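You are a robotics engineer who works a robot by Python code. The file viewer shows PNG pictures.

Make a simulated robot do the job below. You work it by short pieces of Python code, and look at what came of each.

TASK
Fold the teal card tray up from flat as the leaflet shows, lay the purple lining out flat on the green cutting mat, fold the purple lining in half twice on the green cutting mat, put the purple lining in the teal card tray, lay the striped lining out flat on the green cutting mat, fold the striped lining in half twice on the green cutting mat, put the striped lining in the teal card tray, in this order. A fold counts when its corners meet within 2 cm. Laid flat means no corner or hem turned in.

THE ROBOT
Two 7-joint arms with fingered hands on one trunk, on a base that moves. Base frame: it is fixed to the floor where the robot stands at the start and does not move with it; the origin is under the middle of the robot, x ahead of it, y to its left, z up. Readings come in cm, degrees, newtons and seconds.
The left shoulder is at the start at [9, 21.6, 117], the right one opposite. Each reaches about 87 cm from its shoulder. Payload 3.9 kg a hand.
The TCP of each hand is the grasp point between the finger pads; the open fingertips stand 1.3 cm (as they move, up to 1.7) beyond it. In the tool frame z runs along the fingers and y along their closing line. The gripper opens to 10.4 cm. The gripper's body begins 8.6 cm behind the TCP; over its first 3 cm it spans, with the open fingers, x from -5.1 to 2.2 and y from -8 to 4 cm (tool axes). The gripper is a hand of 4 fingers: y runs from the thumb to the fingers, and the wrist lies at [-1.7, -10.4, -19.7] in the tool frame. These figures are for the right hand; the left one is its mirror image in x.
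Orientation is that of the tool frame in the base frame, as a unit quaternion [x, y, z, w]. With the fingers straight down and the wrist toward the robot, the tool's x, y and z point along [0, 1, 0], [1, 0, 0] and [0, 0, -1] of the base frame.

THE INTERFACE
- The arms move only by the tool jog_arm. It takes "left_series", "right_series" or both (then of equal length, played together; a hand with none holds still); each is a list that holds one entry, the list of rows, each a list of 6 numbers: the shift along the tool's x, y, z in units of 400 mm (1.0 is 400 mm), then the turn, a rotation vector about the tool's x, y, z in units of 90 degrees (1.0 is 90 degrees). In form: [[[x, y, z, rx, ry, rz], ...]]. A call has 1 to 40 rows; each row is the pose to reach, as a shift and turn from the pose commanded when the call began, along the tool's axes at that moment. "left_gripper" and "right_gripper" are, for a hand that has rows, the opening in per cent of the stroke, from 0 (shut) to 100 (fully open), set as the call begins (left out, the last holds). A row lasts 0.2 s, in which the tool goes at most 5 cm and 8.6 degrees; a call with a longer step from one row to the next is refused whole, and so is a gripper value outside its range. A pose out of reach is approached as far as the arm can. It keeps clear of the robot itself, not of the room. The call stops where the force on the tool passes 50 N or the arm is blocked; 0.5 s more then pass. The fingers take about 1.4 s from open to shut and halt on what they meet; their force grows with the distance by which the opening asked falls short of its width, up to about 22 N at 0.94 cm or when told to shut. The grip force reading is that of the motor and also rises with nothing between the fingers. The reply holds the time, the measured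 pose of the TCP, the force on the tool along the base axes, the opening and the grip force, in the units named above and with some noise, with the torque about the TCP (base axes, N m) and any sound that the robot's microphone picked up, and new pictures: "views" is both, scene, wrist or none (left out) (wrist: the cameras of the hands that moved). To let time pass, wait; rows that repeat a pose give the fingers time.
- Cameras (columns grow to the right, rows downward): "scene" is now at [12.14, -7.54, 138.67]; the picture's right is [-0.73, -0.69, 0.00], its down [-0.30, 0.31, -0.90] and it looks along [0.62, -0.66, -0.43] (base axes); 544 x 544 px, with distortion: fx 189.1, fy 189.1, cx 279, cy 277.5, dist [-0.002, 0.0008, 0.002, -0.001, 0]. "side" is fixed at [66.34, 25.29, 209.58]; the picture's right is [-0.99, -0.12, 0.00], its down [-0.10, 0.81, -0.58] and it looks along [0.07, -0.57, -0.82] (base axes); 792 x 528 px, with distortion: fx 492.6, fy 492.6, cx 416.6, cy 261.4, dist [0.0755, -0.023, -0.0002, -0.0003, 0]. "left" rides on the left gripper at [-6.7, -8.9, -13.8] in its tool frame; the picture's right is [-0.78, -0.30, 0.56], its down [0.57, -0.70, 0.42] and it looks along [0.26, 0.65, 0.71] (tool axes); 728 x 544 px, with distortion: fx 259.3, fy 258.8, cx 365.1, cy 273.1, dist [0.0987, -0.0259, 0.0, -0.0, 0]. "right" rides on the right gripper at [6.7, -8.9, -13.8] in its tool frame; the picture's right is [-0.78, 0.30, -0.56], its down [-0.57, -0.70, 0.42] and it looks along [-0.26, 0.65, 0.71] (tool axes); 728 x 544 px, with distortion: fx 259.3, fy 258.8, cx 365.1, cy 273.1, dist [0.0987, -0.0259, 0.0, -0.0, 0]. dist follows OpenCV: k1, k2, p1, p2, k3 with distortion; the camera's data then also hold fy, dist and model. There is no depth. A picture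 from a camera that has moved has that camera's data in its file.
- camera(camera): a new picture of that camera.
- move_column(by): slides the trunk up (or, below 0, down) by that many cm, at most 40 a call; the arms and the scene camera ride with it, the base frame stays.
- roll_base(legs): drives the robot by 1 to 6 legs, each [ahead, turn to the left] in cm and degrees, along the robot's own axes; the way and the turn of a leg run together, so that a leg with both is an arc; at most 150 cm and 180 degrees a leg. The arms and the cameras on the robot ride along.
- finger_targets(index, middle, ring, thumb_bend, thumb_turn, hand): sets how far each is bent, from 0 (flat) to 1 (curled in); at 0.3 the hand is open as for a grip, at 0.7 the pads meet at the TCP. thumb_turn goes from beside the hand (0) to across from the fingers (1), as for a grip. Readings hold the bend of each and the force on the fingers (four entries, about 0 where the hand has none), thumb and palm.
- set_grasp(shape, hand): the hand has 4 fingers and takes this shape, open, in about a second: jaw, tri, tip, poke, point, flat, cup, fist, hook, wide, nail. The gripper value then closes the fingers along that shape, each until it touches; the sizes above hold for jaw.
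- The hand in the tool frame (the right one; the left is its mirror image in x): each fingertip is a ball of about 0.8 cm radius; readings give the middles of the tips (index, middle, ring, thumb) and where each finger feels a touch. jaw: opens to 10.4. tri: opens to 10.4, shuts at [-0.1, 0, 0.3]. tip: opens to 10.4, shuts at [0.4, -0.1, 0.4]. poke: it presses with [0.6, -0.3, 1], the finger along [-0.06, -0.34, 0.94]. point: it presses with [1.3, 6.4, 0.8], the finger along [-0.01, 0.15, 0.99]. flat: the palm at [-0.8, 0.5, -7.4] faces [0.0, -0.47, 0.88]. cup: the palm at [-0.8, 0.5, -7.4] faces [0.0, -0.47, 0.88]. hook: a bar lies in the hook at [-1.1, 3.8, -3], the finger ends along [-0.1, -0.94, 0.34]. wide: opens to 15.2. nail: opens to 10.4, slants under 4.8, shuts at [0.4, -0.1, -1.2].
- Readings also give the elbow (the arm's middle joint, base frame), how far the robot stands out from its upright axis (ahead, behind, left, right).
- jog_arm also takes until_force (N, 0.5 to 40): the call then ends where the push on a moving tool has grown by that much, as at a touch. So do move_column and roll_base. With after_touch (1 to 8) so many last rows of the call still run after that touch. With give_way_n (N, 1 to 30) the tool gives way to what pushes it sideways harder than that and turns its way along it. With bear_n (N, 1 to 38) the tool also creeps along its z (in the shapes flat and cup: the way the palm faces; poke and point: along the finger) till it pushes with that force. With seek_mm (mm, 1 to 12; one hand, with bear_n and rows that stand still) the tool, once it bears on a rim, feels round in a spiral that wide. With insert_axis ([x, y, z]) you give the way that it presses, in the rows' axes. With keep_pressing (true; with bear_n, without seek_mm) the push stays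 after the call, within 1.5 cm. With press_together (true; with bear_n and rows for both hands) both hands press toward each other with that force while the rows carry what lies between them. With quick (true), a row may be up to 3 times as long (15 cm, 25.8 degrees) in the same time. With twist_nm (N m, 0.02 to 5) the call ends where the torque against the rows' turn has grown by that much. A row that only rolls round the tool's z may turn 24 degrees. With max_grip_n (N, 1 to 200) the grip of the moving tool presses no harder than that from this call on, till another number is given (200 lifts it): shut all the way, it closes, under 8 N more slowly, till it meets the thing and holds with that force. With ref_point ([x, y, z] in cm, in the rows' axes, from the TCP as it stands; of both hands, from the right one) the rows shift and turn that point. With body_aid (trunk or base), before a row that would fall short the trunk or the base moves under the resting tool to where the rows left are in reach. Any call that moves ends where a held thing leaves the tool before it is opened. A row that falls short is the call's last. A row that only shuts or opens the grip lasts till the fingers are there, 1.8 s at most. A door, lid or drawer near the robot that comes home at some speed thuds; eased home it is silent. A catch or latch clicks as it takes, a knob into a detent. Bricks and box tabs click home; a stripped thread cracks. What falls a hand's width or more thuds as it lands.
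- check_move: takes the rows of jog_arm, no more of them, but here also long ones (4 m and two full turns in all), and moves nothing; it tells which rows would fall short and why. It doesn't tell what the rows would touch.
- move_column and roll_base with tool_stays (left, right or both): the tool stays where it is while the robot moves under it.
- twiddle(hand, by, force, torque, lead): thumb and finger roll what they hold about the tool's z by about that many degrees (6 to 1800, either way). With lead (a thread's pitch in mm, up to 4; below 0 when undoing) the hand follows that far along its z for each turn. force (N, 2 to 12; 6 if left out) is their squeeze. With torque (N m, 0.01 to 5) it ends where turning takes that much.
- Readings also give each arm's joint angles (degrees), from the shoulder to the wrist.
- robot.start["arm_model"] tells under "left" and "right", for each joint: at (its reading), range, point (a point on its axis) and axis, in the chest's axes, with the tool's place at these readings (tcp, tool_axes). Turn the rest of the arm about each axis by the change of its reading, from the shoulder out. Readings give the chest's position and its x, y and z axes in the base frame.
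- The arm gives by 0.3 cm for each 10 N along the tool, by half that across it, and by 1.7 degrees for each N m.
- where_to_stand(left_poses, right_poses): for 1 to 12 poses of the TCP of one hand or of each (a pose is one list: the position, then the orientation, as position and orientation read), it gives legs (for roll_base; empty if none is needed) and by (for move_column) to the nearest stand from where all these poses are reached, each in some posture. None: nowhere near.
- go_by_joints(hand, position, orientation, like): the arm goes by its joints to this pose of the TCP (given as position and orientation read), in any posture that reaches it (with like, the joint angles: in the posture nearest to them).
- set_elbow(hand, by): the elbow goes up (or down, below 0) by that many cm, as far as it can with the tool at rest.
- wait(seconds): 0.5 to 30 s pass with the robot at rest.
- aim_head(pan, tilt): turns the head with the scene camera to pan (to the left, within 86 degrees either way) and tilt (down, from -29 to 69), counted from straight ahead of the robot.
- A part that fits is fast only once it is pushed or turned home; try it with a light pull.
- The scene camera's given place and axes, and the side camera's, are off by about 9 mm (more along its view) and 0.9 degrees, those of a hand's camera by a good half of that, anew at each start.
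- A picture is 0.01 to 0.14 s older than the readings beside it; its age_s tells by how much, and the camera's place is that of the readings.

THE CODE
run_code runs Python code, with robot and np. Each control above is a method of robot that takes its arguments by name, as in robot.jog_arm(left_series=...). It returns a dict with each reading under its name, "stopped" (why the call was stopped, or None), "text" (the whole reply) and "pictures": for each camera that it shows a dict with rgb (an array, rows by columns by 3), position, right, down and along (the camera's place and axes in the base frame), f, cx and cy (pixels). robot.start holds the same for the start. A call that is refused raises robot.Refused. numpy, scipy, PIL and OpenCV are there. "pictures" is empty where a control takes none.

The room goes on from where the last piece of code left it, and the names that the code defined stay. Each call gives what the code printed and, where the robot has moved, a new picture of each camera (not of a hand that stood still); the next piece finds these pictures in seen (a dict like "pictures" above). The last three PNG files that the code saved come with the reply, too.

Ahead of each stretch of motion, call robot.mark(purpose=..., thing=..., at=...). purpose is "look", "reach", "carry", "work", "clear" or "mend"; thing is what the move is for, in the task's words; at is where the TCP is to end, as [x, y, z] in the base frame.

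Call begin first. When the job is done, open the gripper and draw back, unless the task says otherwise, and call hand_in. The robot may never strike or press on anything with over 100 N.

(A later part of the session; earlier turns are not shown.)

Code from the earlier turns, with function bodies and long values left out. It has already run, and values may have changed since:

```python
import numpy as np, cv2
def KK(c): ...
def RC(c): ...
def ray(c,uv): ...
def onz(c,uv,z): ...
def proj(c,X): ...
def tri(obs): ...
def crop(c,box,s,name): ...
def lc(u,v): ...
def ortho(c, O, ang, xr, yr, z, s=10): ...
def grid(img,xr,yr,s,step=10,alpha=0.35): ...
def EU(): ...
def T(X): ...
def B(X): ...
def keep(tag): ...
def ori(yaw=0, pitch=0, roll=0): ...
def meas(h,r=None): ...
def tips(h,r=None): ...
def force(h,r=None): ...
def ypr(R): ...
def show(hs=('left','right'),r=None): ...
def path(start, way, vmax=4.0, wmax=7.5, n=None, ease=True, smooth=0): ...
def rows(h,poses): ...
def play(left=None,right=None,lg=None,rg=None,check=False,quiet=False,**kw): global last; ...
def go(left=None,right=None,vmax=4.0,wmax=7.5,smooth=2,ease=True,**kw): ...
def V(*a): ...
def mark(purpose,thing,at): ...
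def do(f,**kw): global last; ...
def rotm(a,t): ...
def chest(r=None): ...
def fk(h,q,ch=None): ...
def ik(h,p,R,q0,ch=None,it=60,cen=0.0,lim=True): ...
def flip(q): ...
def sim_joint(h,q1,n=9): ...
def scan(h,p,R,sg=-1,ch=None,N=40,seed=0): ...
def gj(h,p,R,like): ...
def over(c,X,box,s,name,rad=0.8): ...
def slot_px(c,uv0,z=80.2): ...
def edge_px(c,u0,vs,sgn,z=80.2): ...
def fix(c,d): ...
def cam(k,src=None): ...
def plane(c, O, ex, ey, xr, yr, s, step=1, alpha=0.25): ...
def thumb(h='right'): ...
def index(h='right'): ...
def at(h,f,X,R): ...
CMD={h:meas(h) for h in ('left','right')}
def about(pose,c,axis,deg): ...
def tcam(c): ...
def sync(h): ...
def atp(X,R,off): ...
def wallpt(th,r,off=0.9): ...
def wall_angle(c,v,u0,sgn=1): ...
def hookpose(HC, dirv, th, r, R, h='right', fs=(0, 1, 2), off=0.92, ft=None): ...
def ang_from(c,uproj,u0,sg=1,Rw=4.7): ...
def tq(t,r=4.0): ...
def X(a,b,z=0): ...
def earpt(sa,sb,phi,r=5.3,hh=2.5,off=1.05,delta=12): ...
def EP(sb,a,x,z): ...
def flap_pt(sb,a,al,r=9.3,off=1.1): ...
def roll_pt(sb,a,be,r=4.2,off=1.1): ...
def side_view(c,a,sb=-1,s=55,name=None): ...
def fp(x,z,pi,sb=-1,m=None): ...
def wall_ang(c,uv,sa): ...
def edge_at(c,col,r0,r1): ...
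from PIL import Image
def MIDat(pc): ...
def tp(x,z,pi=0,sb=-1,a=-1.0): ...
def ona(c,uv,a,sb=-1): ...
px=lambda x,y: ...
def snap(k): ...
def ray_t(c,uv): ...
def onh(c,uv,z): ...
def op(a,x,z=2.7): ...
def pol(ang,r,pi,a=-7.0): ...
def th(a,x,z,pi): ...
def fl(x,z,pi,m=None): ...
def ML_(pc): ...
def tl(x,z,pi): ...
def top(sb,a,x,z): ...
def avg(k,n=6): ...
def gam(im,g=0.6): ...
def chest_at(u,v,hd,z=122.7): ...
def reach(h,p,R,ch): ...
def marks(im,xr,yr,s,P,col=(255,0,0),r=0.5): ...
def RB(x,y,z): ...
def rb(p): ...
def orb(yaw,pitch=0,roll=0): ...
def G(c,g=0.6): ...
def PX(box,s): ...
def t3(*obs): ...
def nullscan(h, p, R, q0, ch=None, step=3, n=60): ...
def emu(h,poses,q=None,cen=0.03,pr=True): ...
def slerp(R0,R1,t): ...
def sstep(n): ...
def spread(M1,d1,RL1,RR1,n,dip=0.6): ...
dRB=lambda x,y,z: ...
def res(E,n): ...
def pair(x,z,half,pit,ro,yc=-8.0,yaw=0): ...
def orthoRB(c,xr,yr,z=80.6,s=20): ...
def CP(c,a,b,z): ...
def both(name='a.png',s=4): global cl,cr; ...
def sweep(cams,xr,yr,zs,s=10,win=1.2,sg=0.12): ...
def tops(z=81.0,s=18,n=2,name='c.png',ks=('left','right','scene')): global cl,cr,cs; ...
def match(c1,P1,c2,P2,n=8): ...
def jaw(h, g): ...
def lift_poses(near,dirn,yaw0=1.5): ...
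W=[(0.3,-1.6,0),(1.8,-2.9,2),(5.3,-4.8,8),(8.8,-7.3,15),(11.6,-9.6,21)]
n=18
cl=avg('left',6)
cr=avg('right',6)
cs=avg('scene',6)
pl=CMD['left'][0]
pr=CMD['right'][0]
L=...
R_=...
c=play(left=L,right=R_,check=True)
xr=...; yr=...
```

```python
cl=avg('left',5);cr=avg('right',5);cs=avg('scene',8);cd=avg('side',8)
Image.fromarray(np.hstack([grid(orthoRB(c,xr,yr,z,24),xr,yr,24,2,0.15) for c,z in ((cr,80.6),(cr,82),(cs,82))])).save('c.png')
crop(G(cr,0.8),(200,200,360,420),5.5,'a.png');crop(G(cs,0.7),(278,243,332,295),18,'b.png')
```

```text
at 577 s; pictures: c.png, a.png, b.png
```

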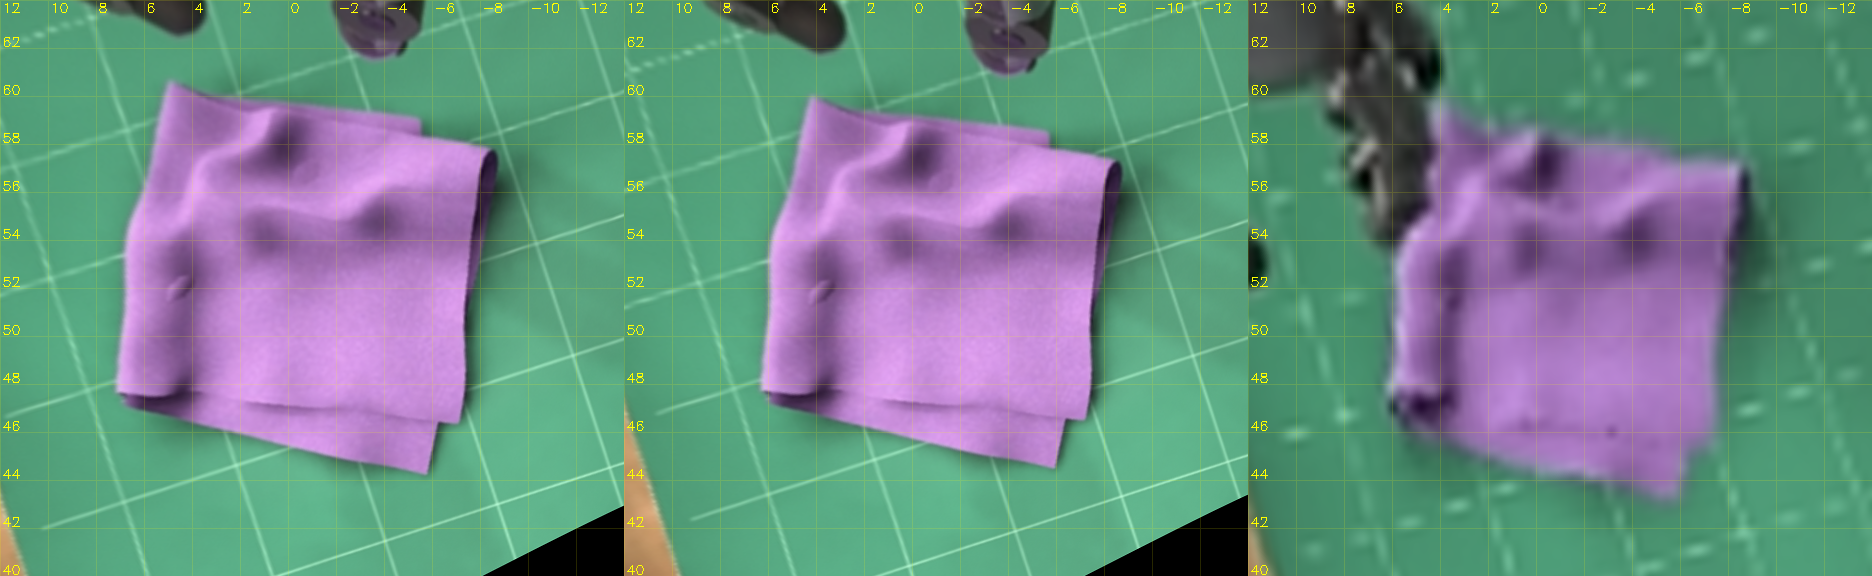

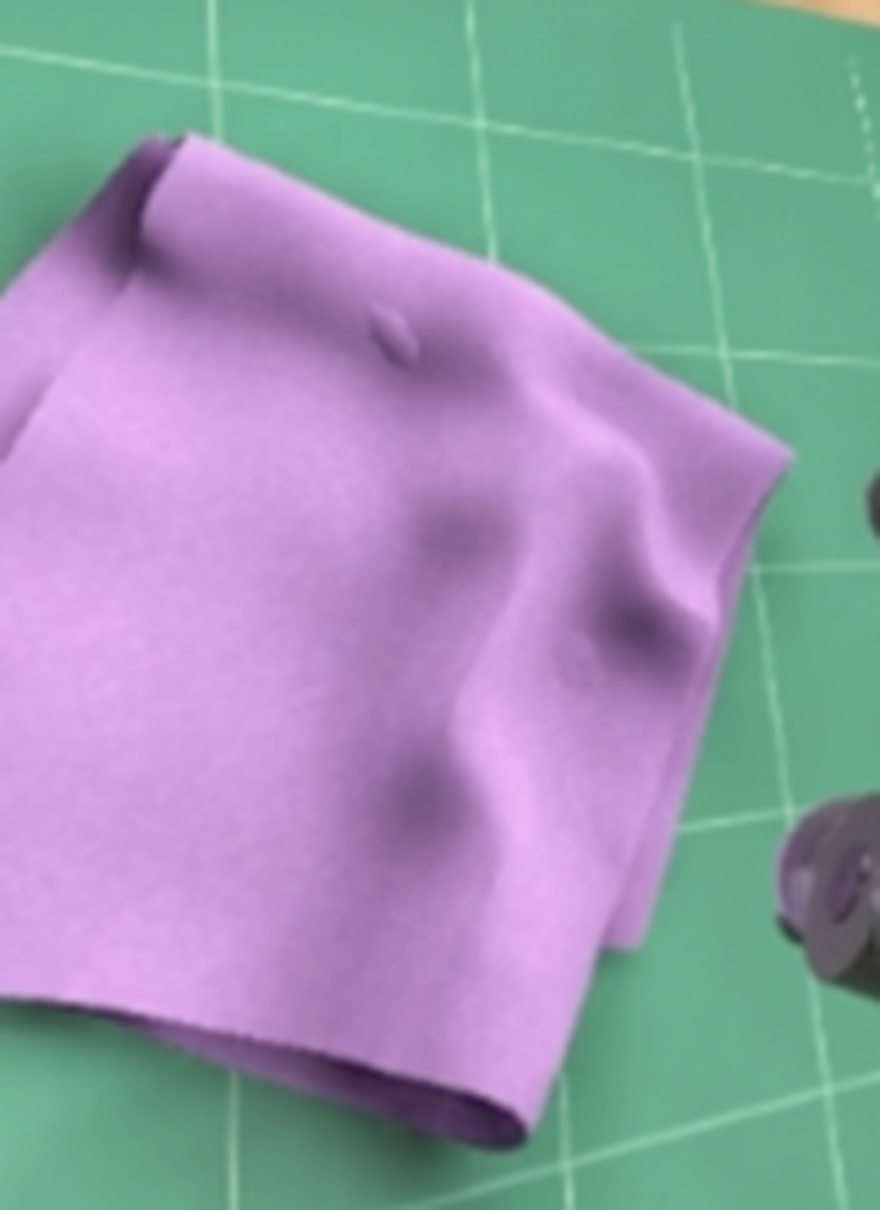

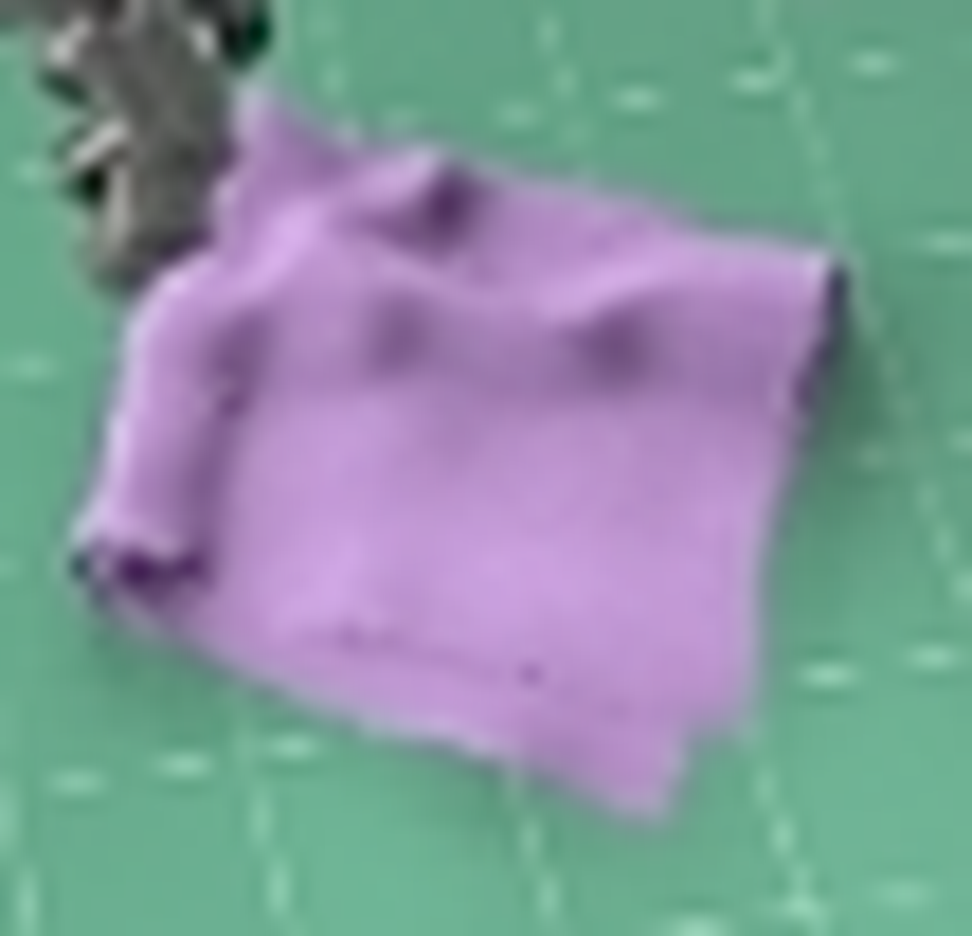

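```python
RT=orb(83,-12,5);MF=jaw('right',60)[1]
K=[atp(RB(*p),RT,MF) for p in [(57.2,1.6,85.5),(57.2,2.4,83.9),(57.3,3.4,82.9),(57.5,5.2,82.1),(57.6,6.1,81.6)]]
pl=CMD['left'][0]
n=9
R_=path(CMD['right'],K[:2],n=n,smooth=1);L=path(CMD['left'],[(pl+dRB(-3.5,3,0),orb(-55,6,0))],n=n)
c=play(left=L,right=R_+path(K[1],K[2:],0.6),check=True)
if 'every row' in c['text']:
    mark('mend','purple lining',K[-1][0])
    play(left=L,right=R_,rg=60)
    go(right=K[2:],vmax=0.5,smooth=1,ease=False,until_force=3)
    print(rb(tips('right')))
    tops(z=81,s=24,n=2)
```

```text
every row is in reach
left fingertips at the last pose, as now bent (base frame): [[54.1, -68.6, 92.0], [55.9, -69.4, 92.0], [57.9, -70.2, 92.4], [56.9, -64.4, 91.6]]
right fingertips at the last pose, as now bent (base frame): [[56.5, -79.9, 81.9], [57.2, -81.8, 81.7], [58.2, -83.7, 81.9], [52.5, -82.8, 82.9]]
t 579.4 stopped None ["left joints allow a turn about the tool's z of: [20.0, -130.0]", "right joints allow a turn about the tool's z of: [40.0, -50.0]", 'stops so far: 2, the hardest at 71 N']
  left p [ 85.75 -15.12  92.16] ypr [-73.4   5.6  -0.3] F [-0.1  0.6  0.5] open 3.26 grip 0.1 ff [0.1, 0.1, 0.0, 0.0, 0.0, 0.0] elb [ 76.  26. 129.] q [  85   86 -120  136   24  -14   56]
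  right p [ 93.06 -30.81  85.03] ypr [ 64.7 -11.8   4.8] F [0.5 0.2 0.4] open 6.04 grip 0.1 ff [0.0, 0.0, 0.0, 0.0, 0.1, 0.1] elb [ 67. -51. 125.] q [  91   34 -123   69  -26   38  113]
t 581.6 stopped None ["right joints allow a turn about the tool's z of: [40.0, -30.0]", 'stops so far: 2, the hardest at 71 N']
  right p [ 94.67 -27.35  82.76] ypr [ 64.7 -11.9   4.9] F [-0.2  0.5  0.4] open 6.04 grip 0.1 ff [0.0, 0.1, 0.0, 0.0, 0.1, 0.0] elb [ 69. -47. 122.] q [  89   26 -122   61  -25   38  113]
[[55.59  6.3  81.65]
 [57.78  6.18 81.5 ]
 [59.98  5.85 81.59]
 [55.63 -1.4  83.31]]
at 582 s; pictures: scene, right, left, side, c.png
```

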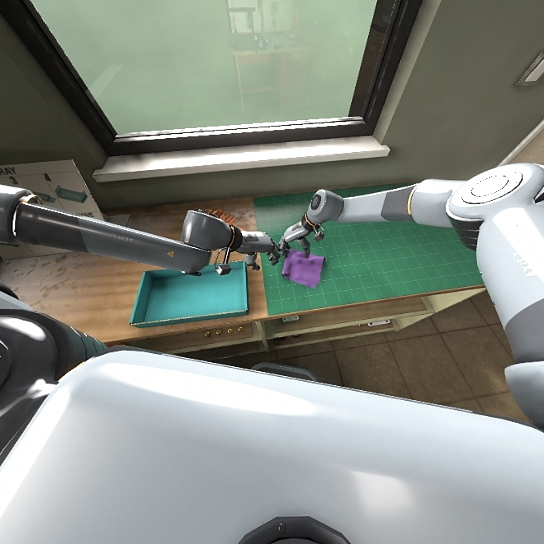

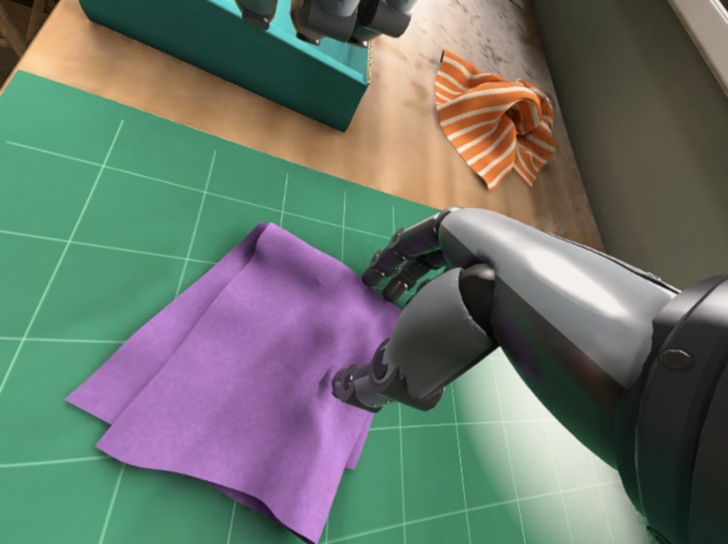

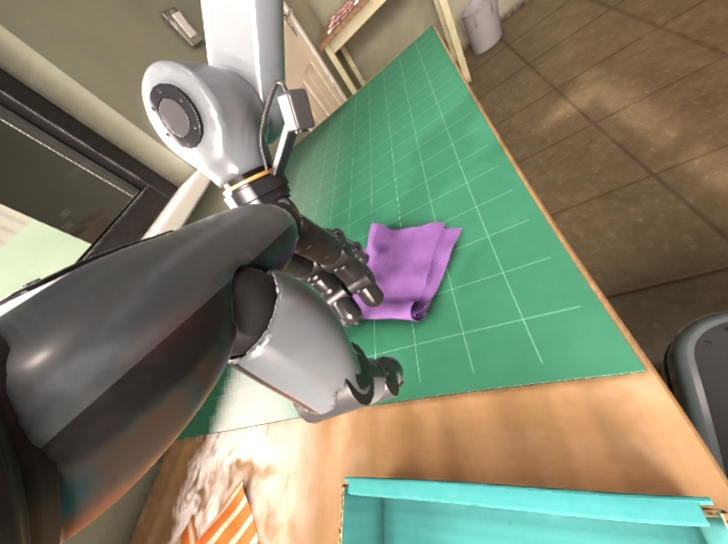

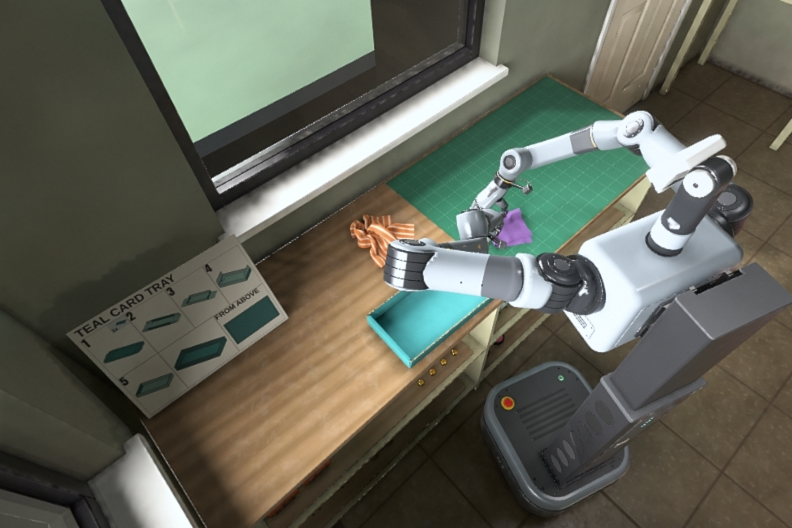

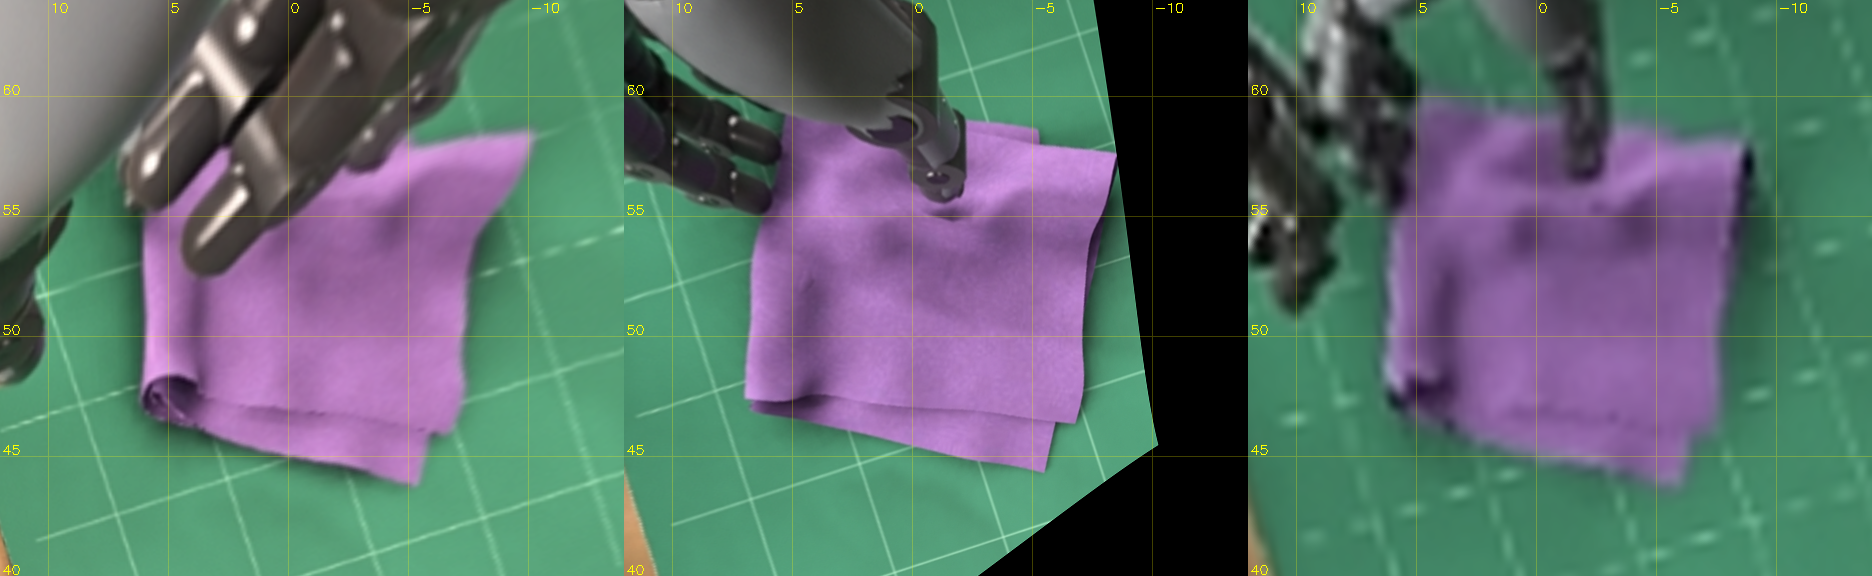

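```python
RG=orb(70,1.5,1);TH=jaw('right',80)[3]
g0=atp(RB(55.0,-7.5,81.9),RG,TH)
print(rb(g0[0]+jaw('right',80)@RG.T))
p0=CMD['right'][0]
mark('mend','purple lining',g0[0])
play(right=[(p0+V(0,0,0.7),RT),(p0+V(0,0,1.8),RT)],quiet=True)
go(right=[(p0+dRB(0,-1.5,2.7),orb(79,-7,4)),(g0[0]+V(0,0,2.8),RG),g0],vmax=1.3,wmax=4,rg=80)
play(right=[CMD['right']]*5,bear_n=5)
print(rb(tips('right')))
tops(z=81,s=24,n=1)
```

```text
[[57.37  2.3  81.98]
 [59.46  1.54 81.93]
 [61.6   0.76 82.26]
 [55.   -7.5  81.9 ]]
t 584.6 stopped None ["right joints allow a turn about the tool's z of: [130.0, -70.0]", 'stops so far: 2, the hardest at 71 N']
  right p [ 93.5  -32.72  82.13] ypr [51.8  1.6  0.9] F [-0.9  0.  -0.2] open 8.21 grip 0.0 ff [0.0, 0.0, 0.1, 0.0, 0.0, 0.0] elb [ 63. -56. 121.] q [  78   45 -113   78  -26   20  106]
t 585.7 stopped None ["right joints allow a turn about the tool's z of: [120.0, -70.0]", 'stops so far: 2, the hardest at 71 N']
  right p [ 93.5  -32.5   81.52] ypr [52.1  1.4  0.8] F [ 0.6 -0.1  4.3] open 8.21 grip 0.1 ff [0.1, 0.1, 0.0, 0.1, 0.0, 0.1] elb [ 63. -55. 120.] q [  78   44 -113   77  -25   20  106]
[[57.44  2.29 81.21]
 [59.41  1.51 81.28]
 [61.6   0.73 81.51]
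 [55.11 -7.59 81.05]]
at 586 s; pictures: scene, right, side, c.png
```

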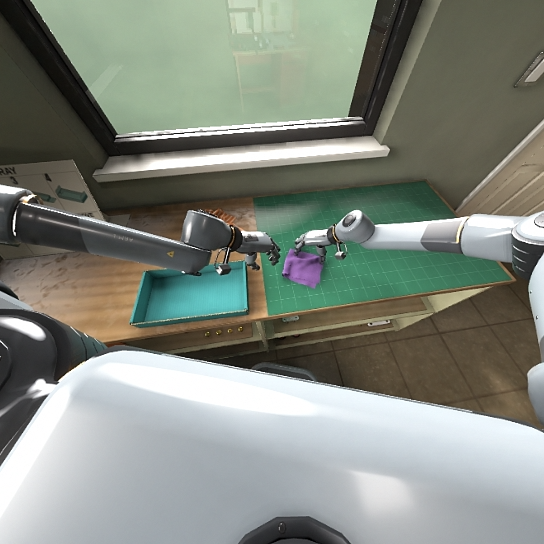

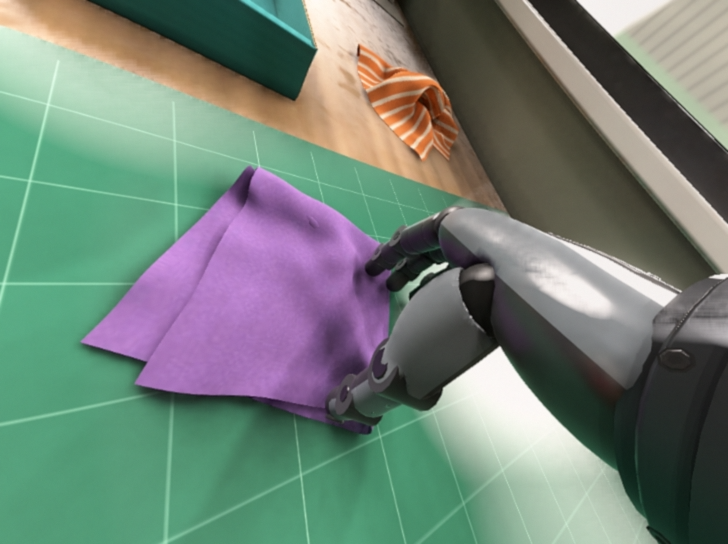

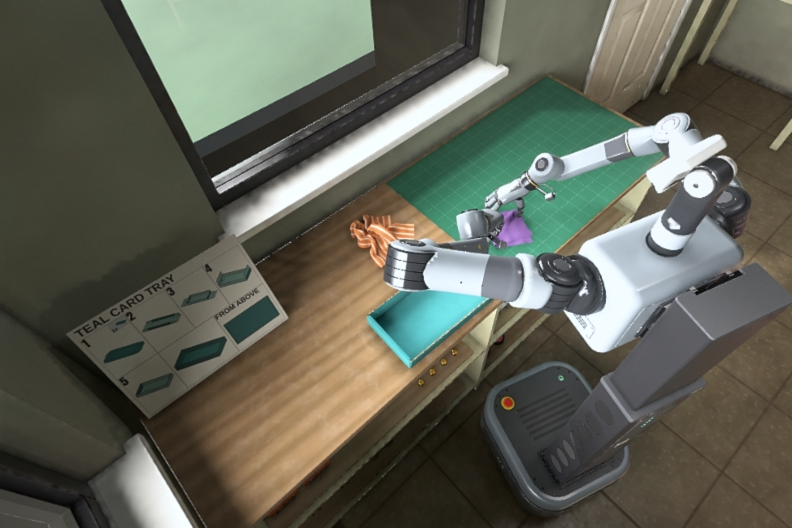

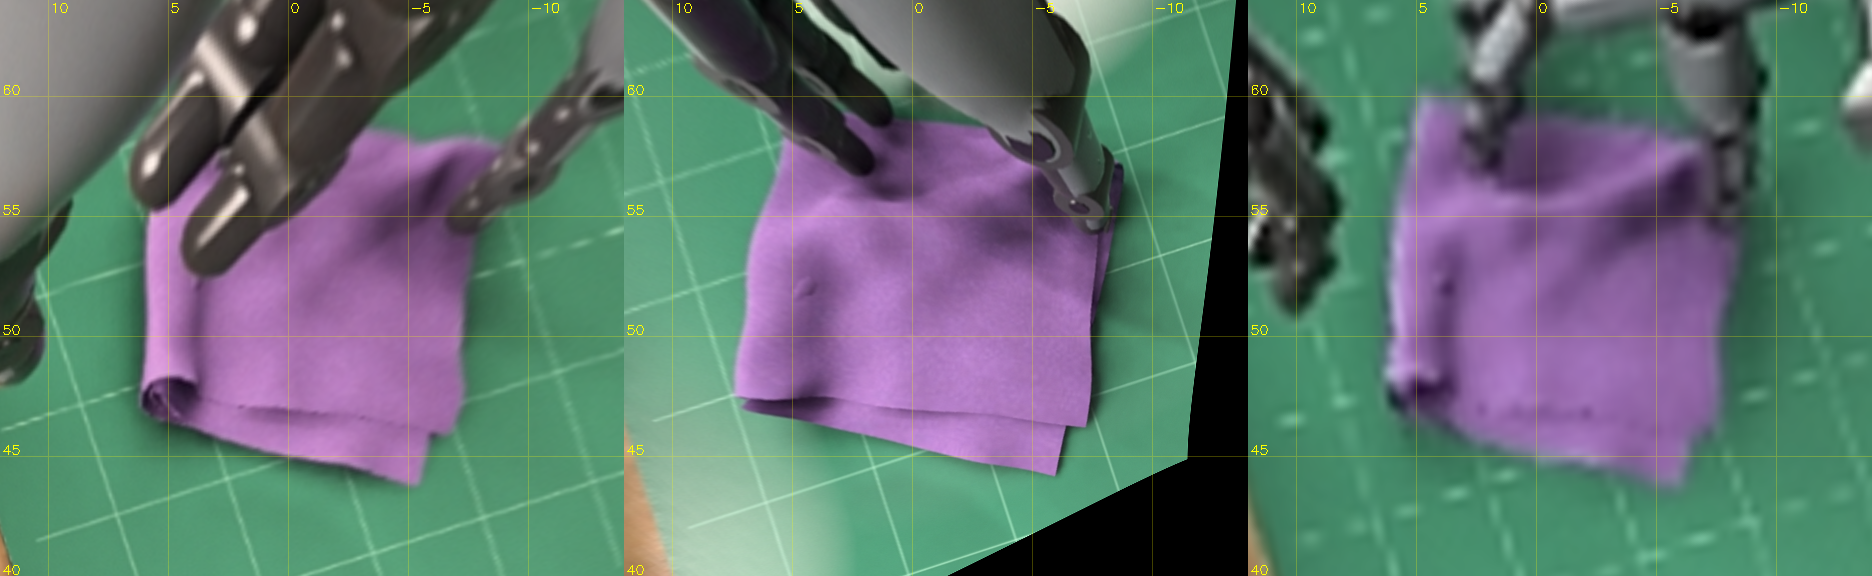

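```python
p0=CMD['right'][0];d=RG[:,1]*V(1,1,0)*1.2
play(right=[(p0+d*t,RG) for t in (0.4,0.8,1,1,1)],bear_n=4,rg=57)
print(rb(tips('right')))
tops(z=81,s=24,n=1,name='a.png')
p0=meas('right')[0];CMD['right']=(p0,RG)
go(right=[(p0+V(0,0,1.5),RG),(p0+dRB(-1,-3,6),orb(66,0,0))],vmax=1.5)
tops(z=81,s=24,n=2)
```

```text
t 587.2 stopped None ["right joints allow a turn about the tool's z of: [120.0, -70.0]", 'stops so far: 2, the hardest at 71 N']
  right p [ 94.25 -31.49  81.69] ypr [51.3  1.8  1. ] F [0.8 0.  2.2] open 3.83 grip 1.0 ff [0.0, 0.1, 0.0, 0.0, 0.0, 0.0] elb [ 63. -55. 120.] q [  78   43 -113   76  -25   19  107]
[[57.25  1.21 81.44]
 [59.13  0.79 81.47]
 [60.97 -0.32 81.61]
 [56.28 -3.6  81.41]]
t 588.3 stopped stopped in row 3 (right hand): the held thing left the tool; the commanded pose is now the measured one ["right joints allow a turn about the tool's z of: [120.0, -70.0]", 'stops so far: 2, the hardest at 71 N', 'stopped in row 3 (right hand): the held thing left the tool; the commanded pose is now the measured one']
  right p [ 94.24 -31.94  82.6 ] ypr [51.5  1.7  1.1] F [-0.7 -0.1  0.6] open 5.6 grip 0.1 ff [0.1, 0.0, 0.1, 0.0, 0.1, 0.1] elb [ 63. -56. 121.] q [  80   44 -114   77  -25   20  108]
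at 588 s; pictures: scene, right, side, a.png, c.png
```

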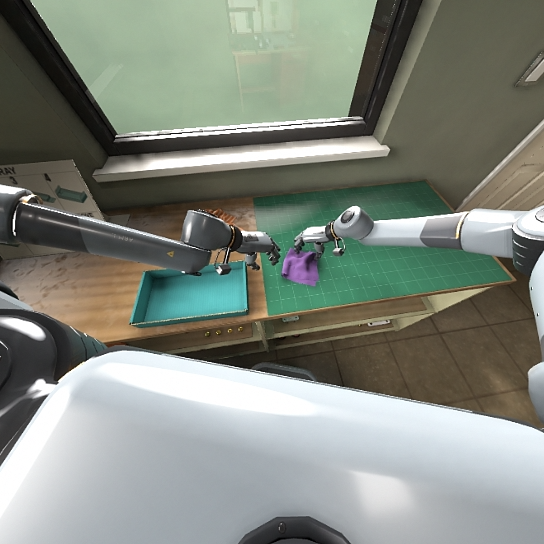

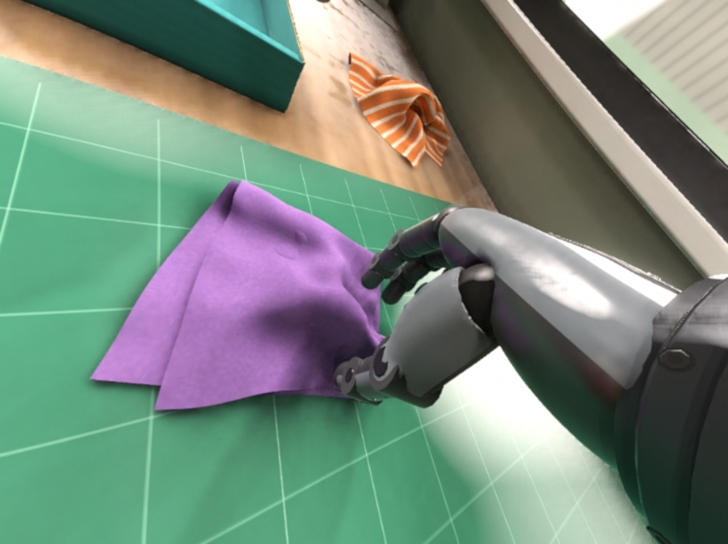

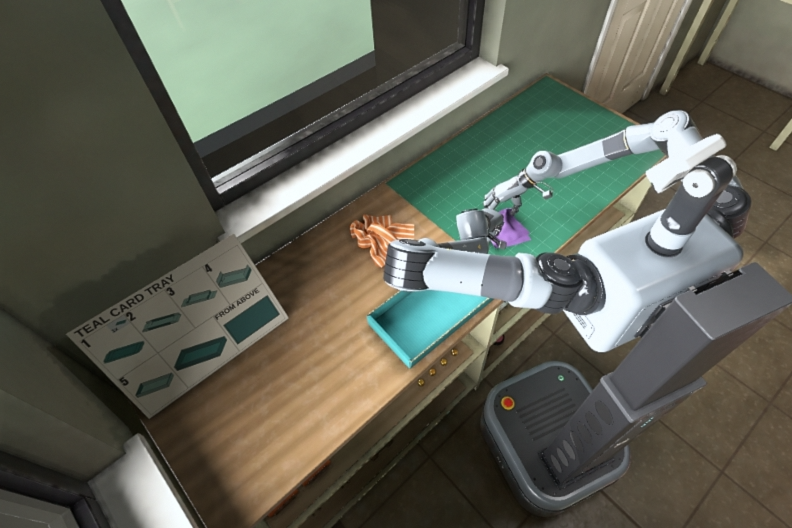

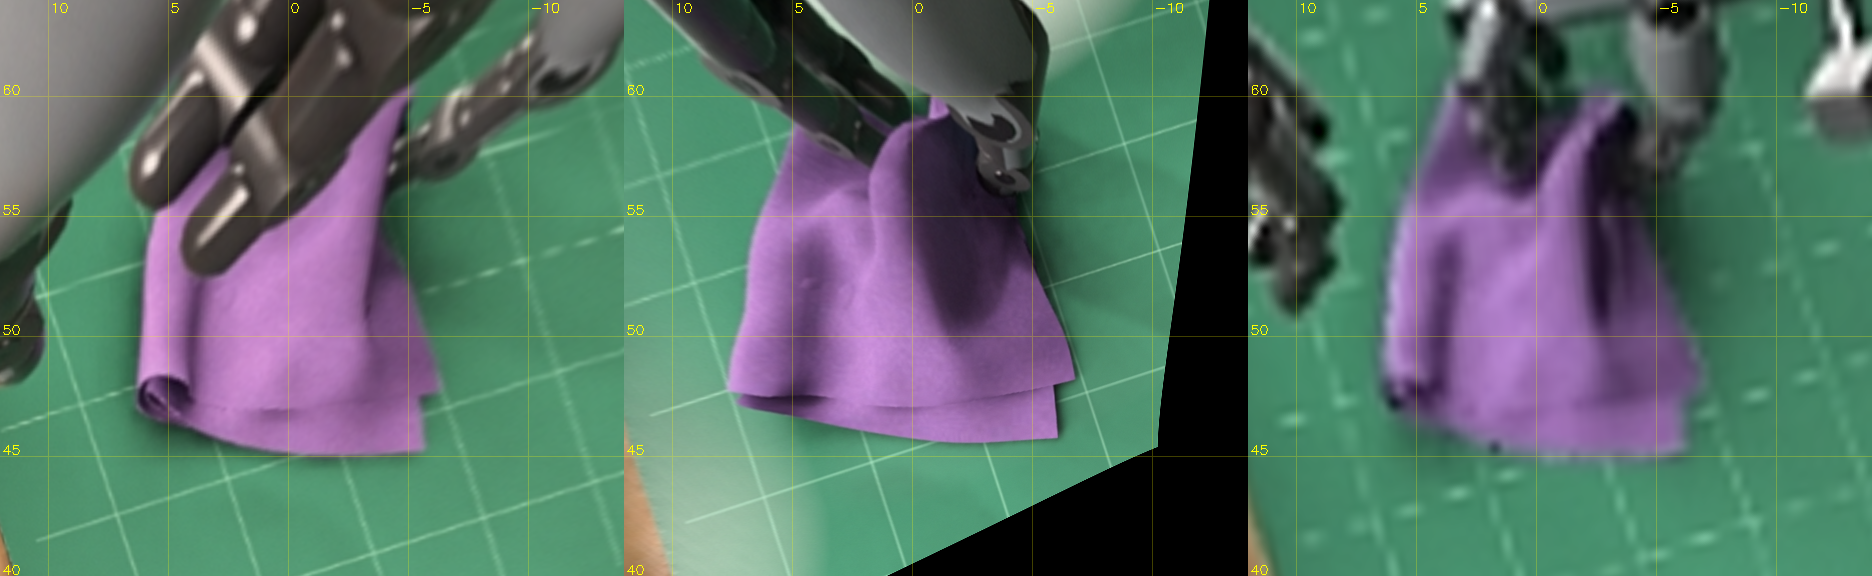

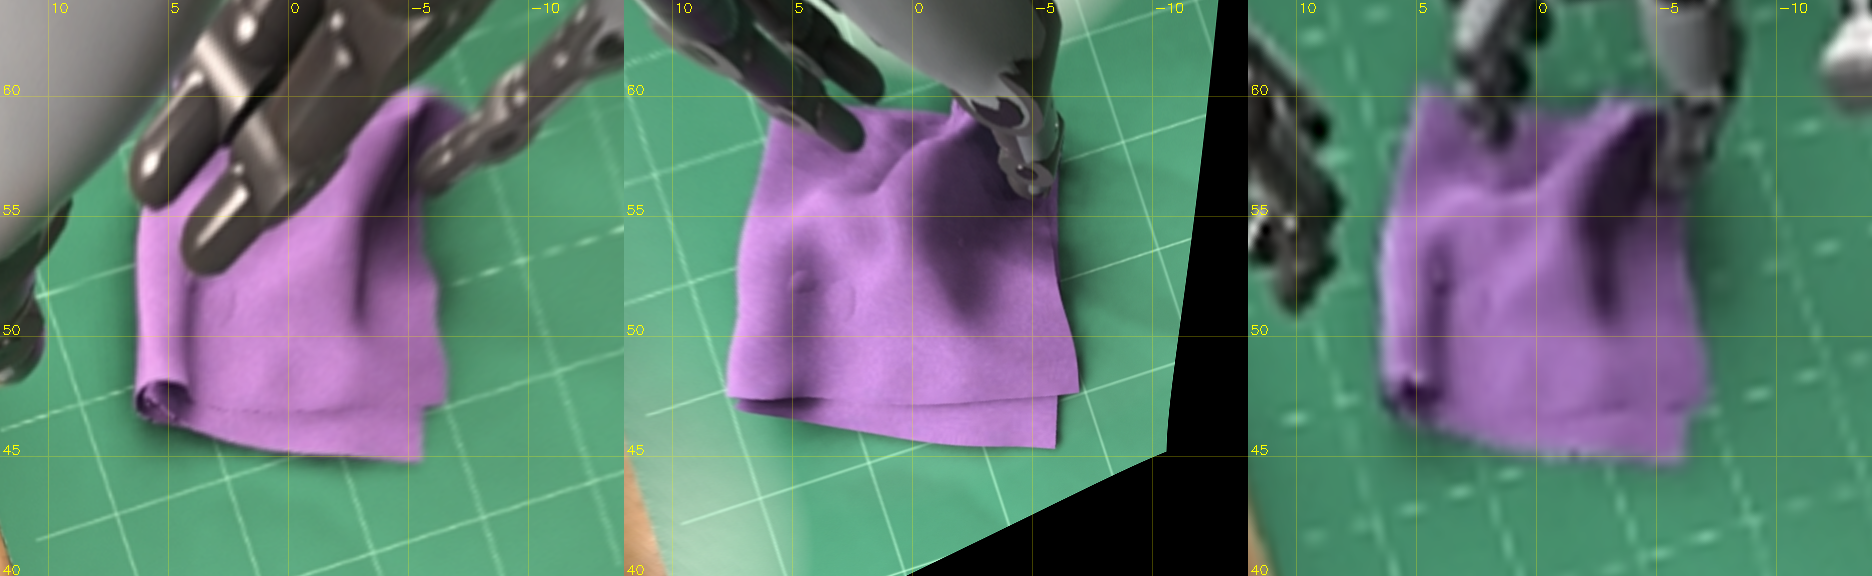

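```python
p0=CMD['right'][0]
go(right=[(p0+V(0,0,2),RG),(p0+dRB(1,-6,6),orb(70,3,0))],vmax=1.6)
tops(z=81,s=24,n=3)
crop(G(cr,0.7),(120,100,420,400),3.6,'a.png');crop(G(cl,0.8),(340,195,480,335),7.5,'b.png')
```

```text
t 590.3 stopped None ["right joints allow a turn about the tool's z of: [210.0, -360.0]", 'stops so far: 2, the hardest at 71 N']
  right p [ 93.05 -37.79  88.64] ypr [51.9  3.1 -0.3] F [ 0.6 -0.1  0. ] open 5.87 grip 0.0 ff [0.0, 0.1, 0.0, 0.0, 0.0, 0.1] elb [ 59. -59. 125.] q [  83   57 -112   85  -26   25  105]
at 590 s; pictures: scene, right, side, c.png, a.png, b.png
```

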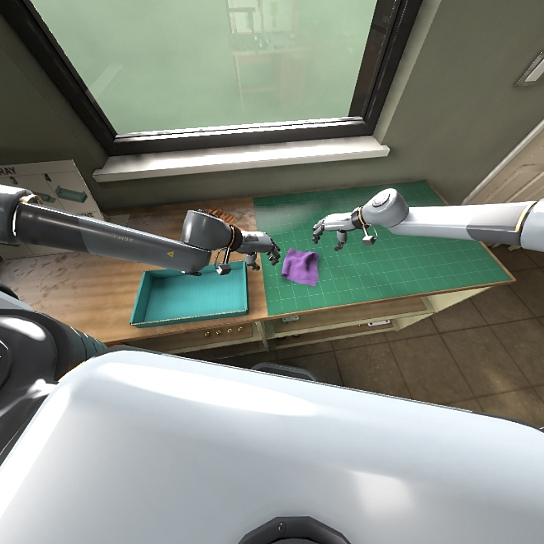

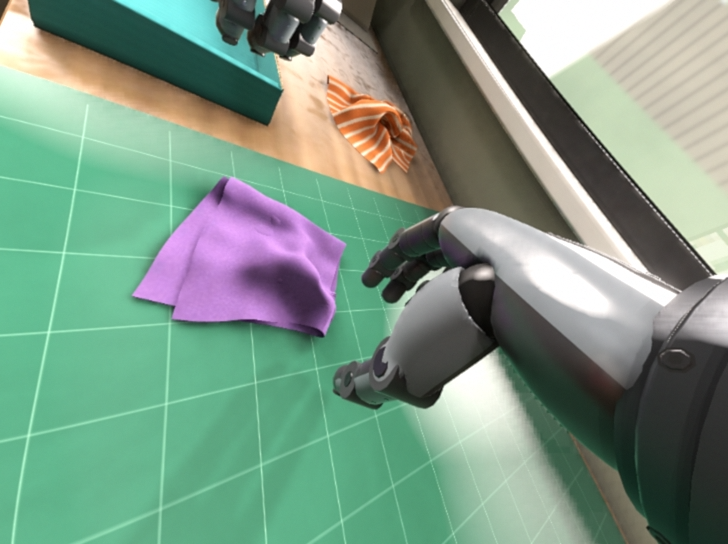

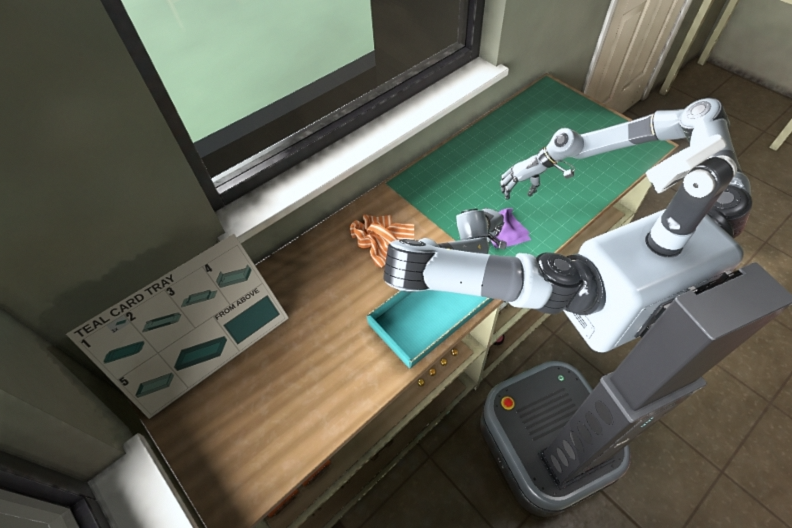

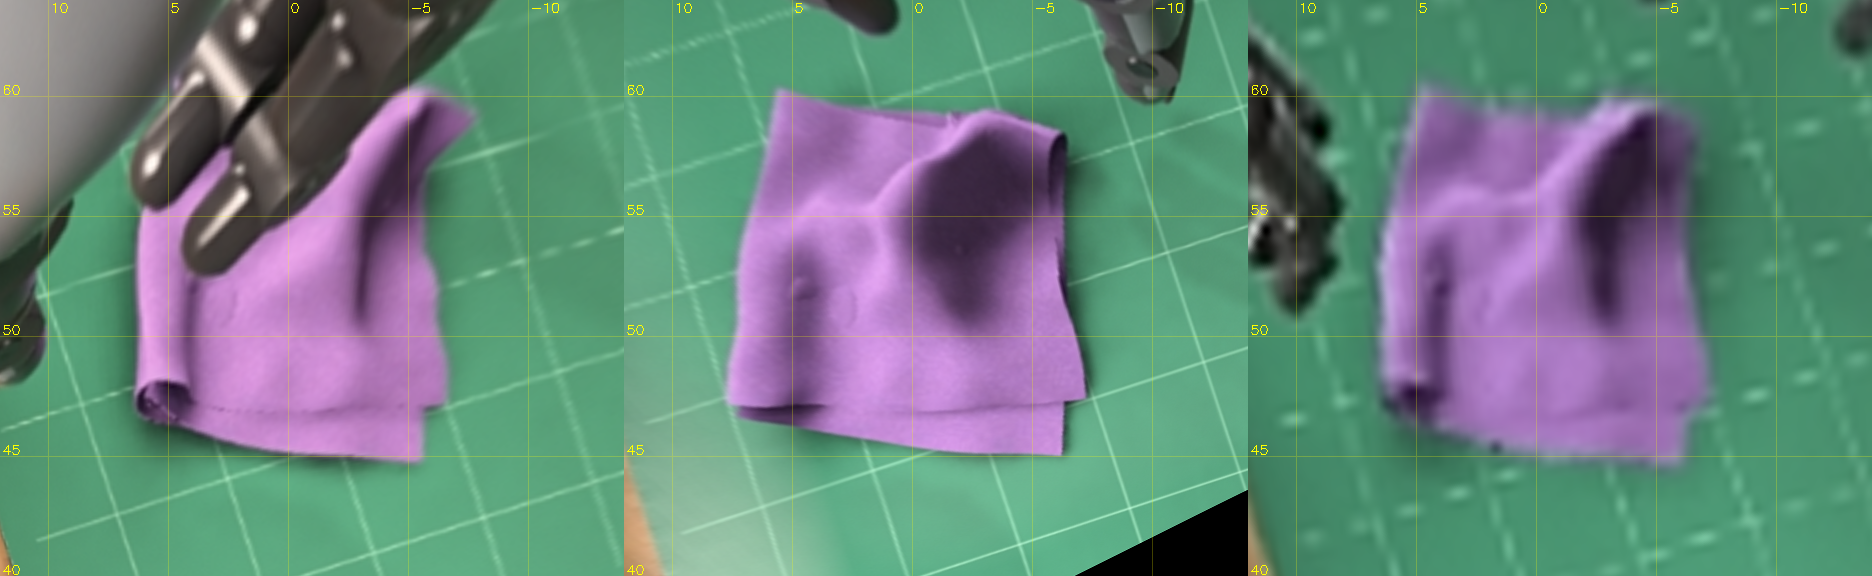

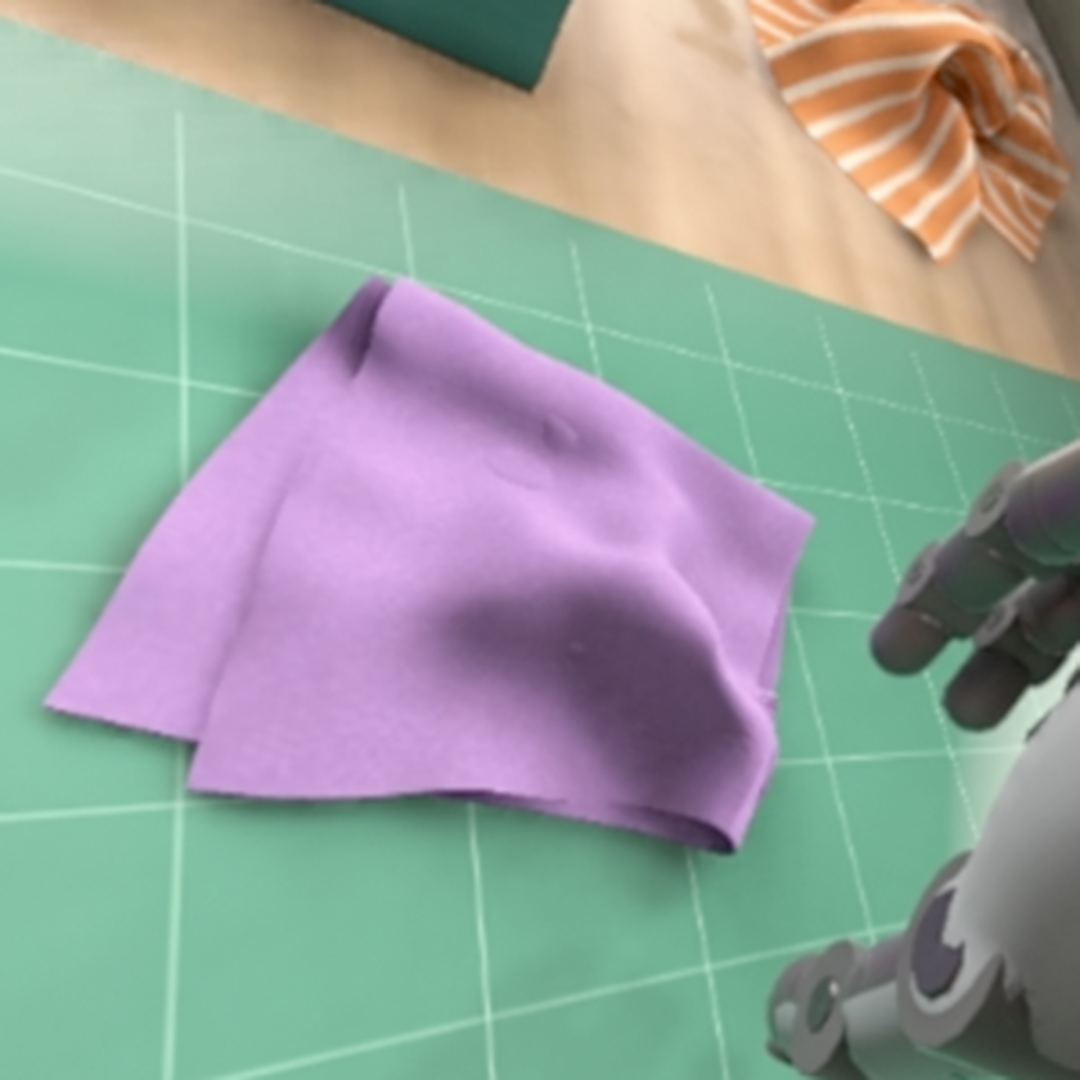

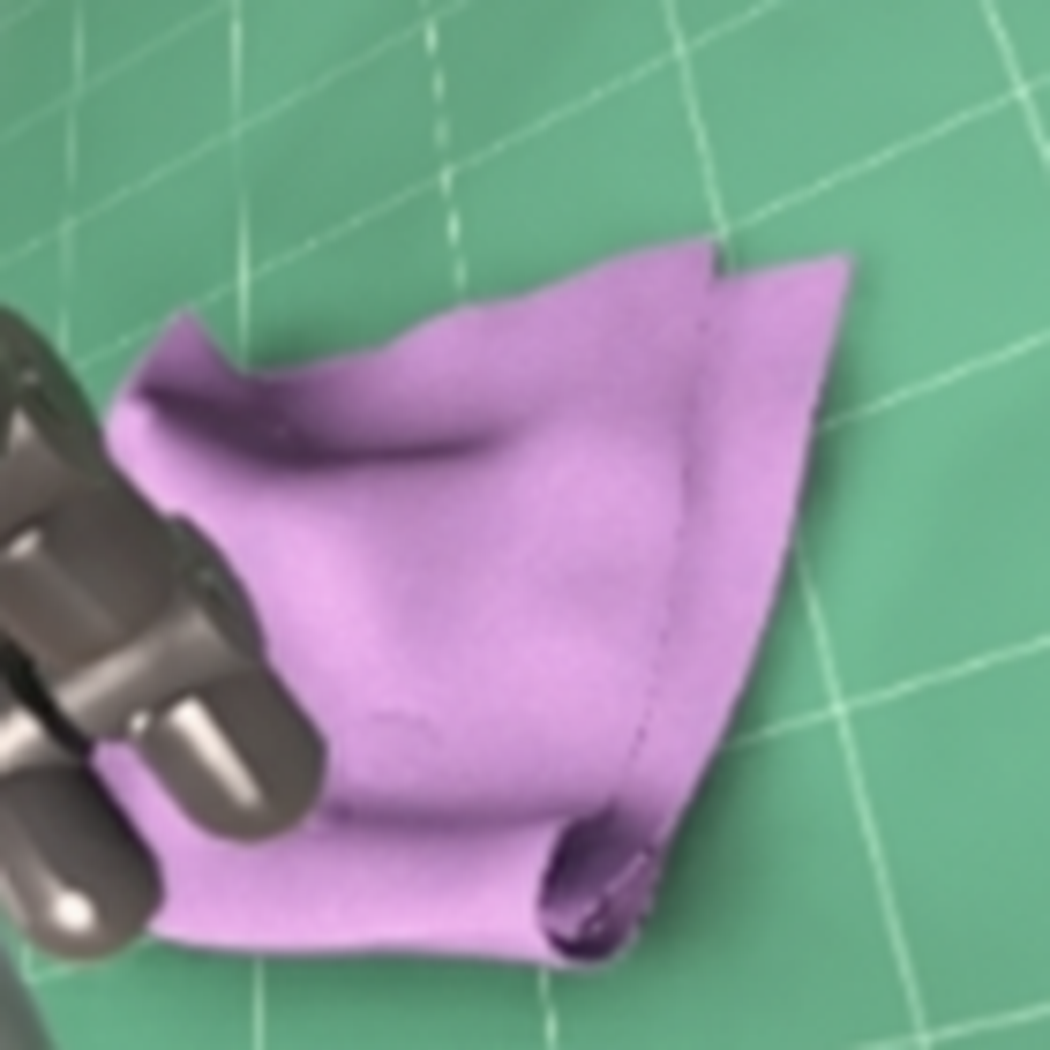

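```python
pa=PX((120,100,420,400),3.6);pb=PX((340,195,480,335),7.5)
for nm,a,b in (('L3',(44,706),(852,256)),('L4',(188,790),(716,240)),('tubetop',(728,828),(186,313)),('arch',(762,730),(135,393)),('edge',(470,792),(455,312))):
    q,e=t3((cr,pa(*a)),(cl,pb(*b)));print(nm,rb(q),e)
for a in ((738,853),(690,840),(620,815)): print(rb(T(onz(cr,pa(*a),80.6))))
RP=orb(15,0,0)
G2=(RB(57.3,-6.0,81.9),RP)
print(rb(G2[0]+jaw('right',42)@RP.T),rb(G2[0]+jaw('right',0)@RP.T))
q=emu('right',path(CMD['right'],[(G2[0]+V(0,0,3),RP),G2],2,5))
```

```text
L3 [44.99 -6.01 80.45] [0.01, 0.01]
L4 [47.45 -7.04 80.4 ] [0.02, 0.02]
tubetop [57.55 -6.36 82.38] [0.01, 0.01]
arch [57.76 -4.02 83.02] [0.16, 0.16]
edge [52.12 -6.2  80.95] [0.03, 0.03]
[58.75 -6.17 80.6 ]
[57.41 -6.1  80.6 ]
[55.54 -5.86 80.6 ]
[[59.94 -4.31 81.5 ]
 [60.47 -6.29 81.49]
 [61.01 -8.33 81.86]
 [54.32 -6.8  81.58]] [[57.88 -5.07 81.5 ]
 [58.36 -6.86 81.49]
 [58.86 -8.72 81.86]
 [56.43 -6.23 81.54]]
right end [  85.   46. -122.  103.   22.  -37.  108.] maxstep 8 err 0.0 elb [ 63. -56. 124.]
at 590 s; pictures: none, as the robot has not moved
```

```python
import inspect
print(xr,yr)
show()
```

```text
(40, 64) (-14, 12)
t 590.3 stopped None ["right joints allow a turn about the tool's z of: [210.0, -360.0]", 'stops so far: 2, the hardest at 71 N']
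  left p [ 85.73 -15.15  92.17] ypr [-73.4   5.6  -0.3] F [-0.1 -0.7 -0.4] open 3.26 grip 0.1 ff [0.0, 0.0, 0.0, 0.0, 0.0, 0.0] elb [ 76.  26. 129.] q [  86   86 -120  136   24  -14   56]
  right p [ 93.05 -37.79  88.64] ypr [51.9  3.1 -0.3] F [ 0.6 -0.1  0. ] open 5.87 grip 0.0 ff [0.0, 0.1, 0.0, 0.0, 0.0, 0.1] elb [ 59. -59. 125.] q [  83   57 -112   85  -26   25  105]
at 590 s; pictures: none, as the robot has not moved
```

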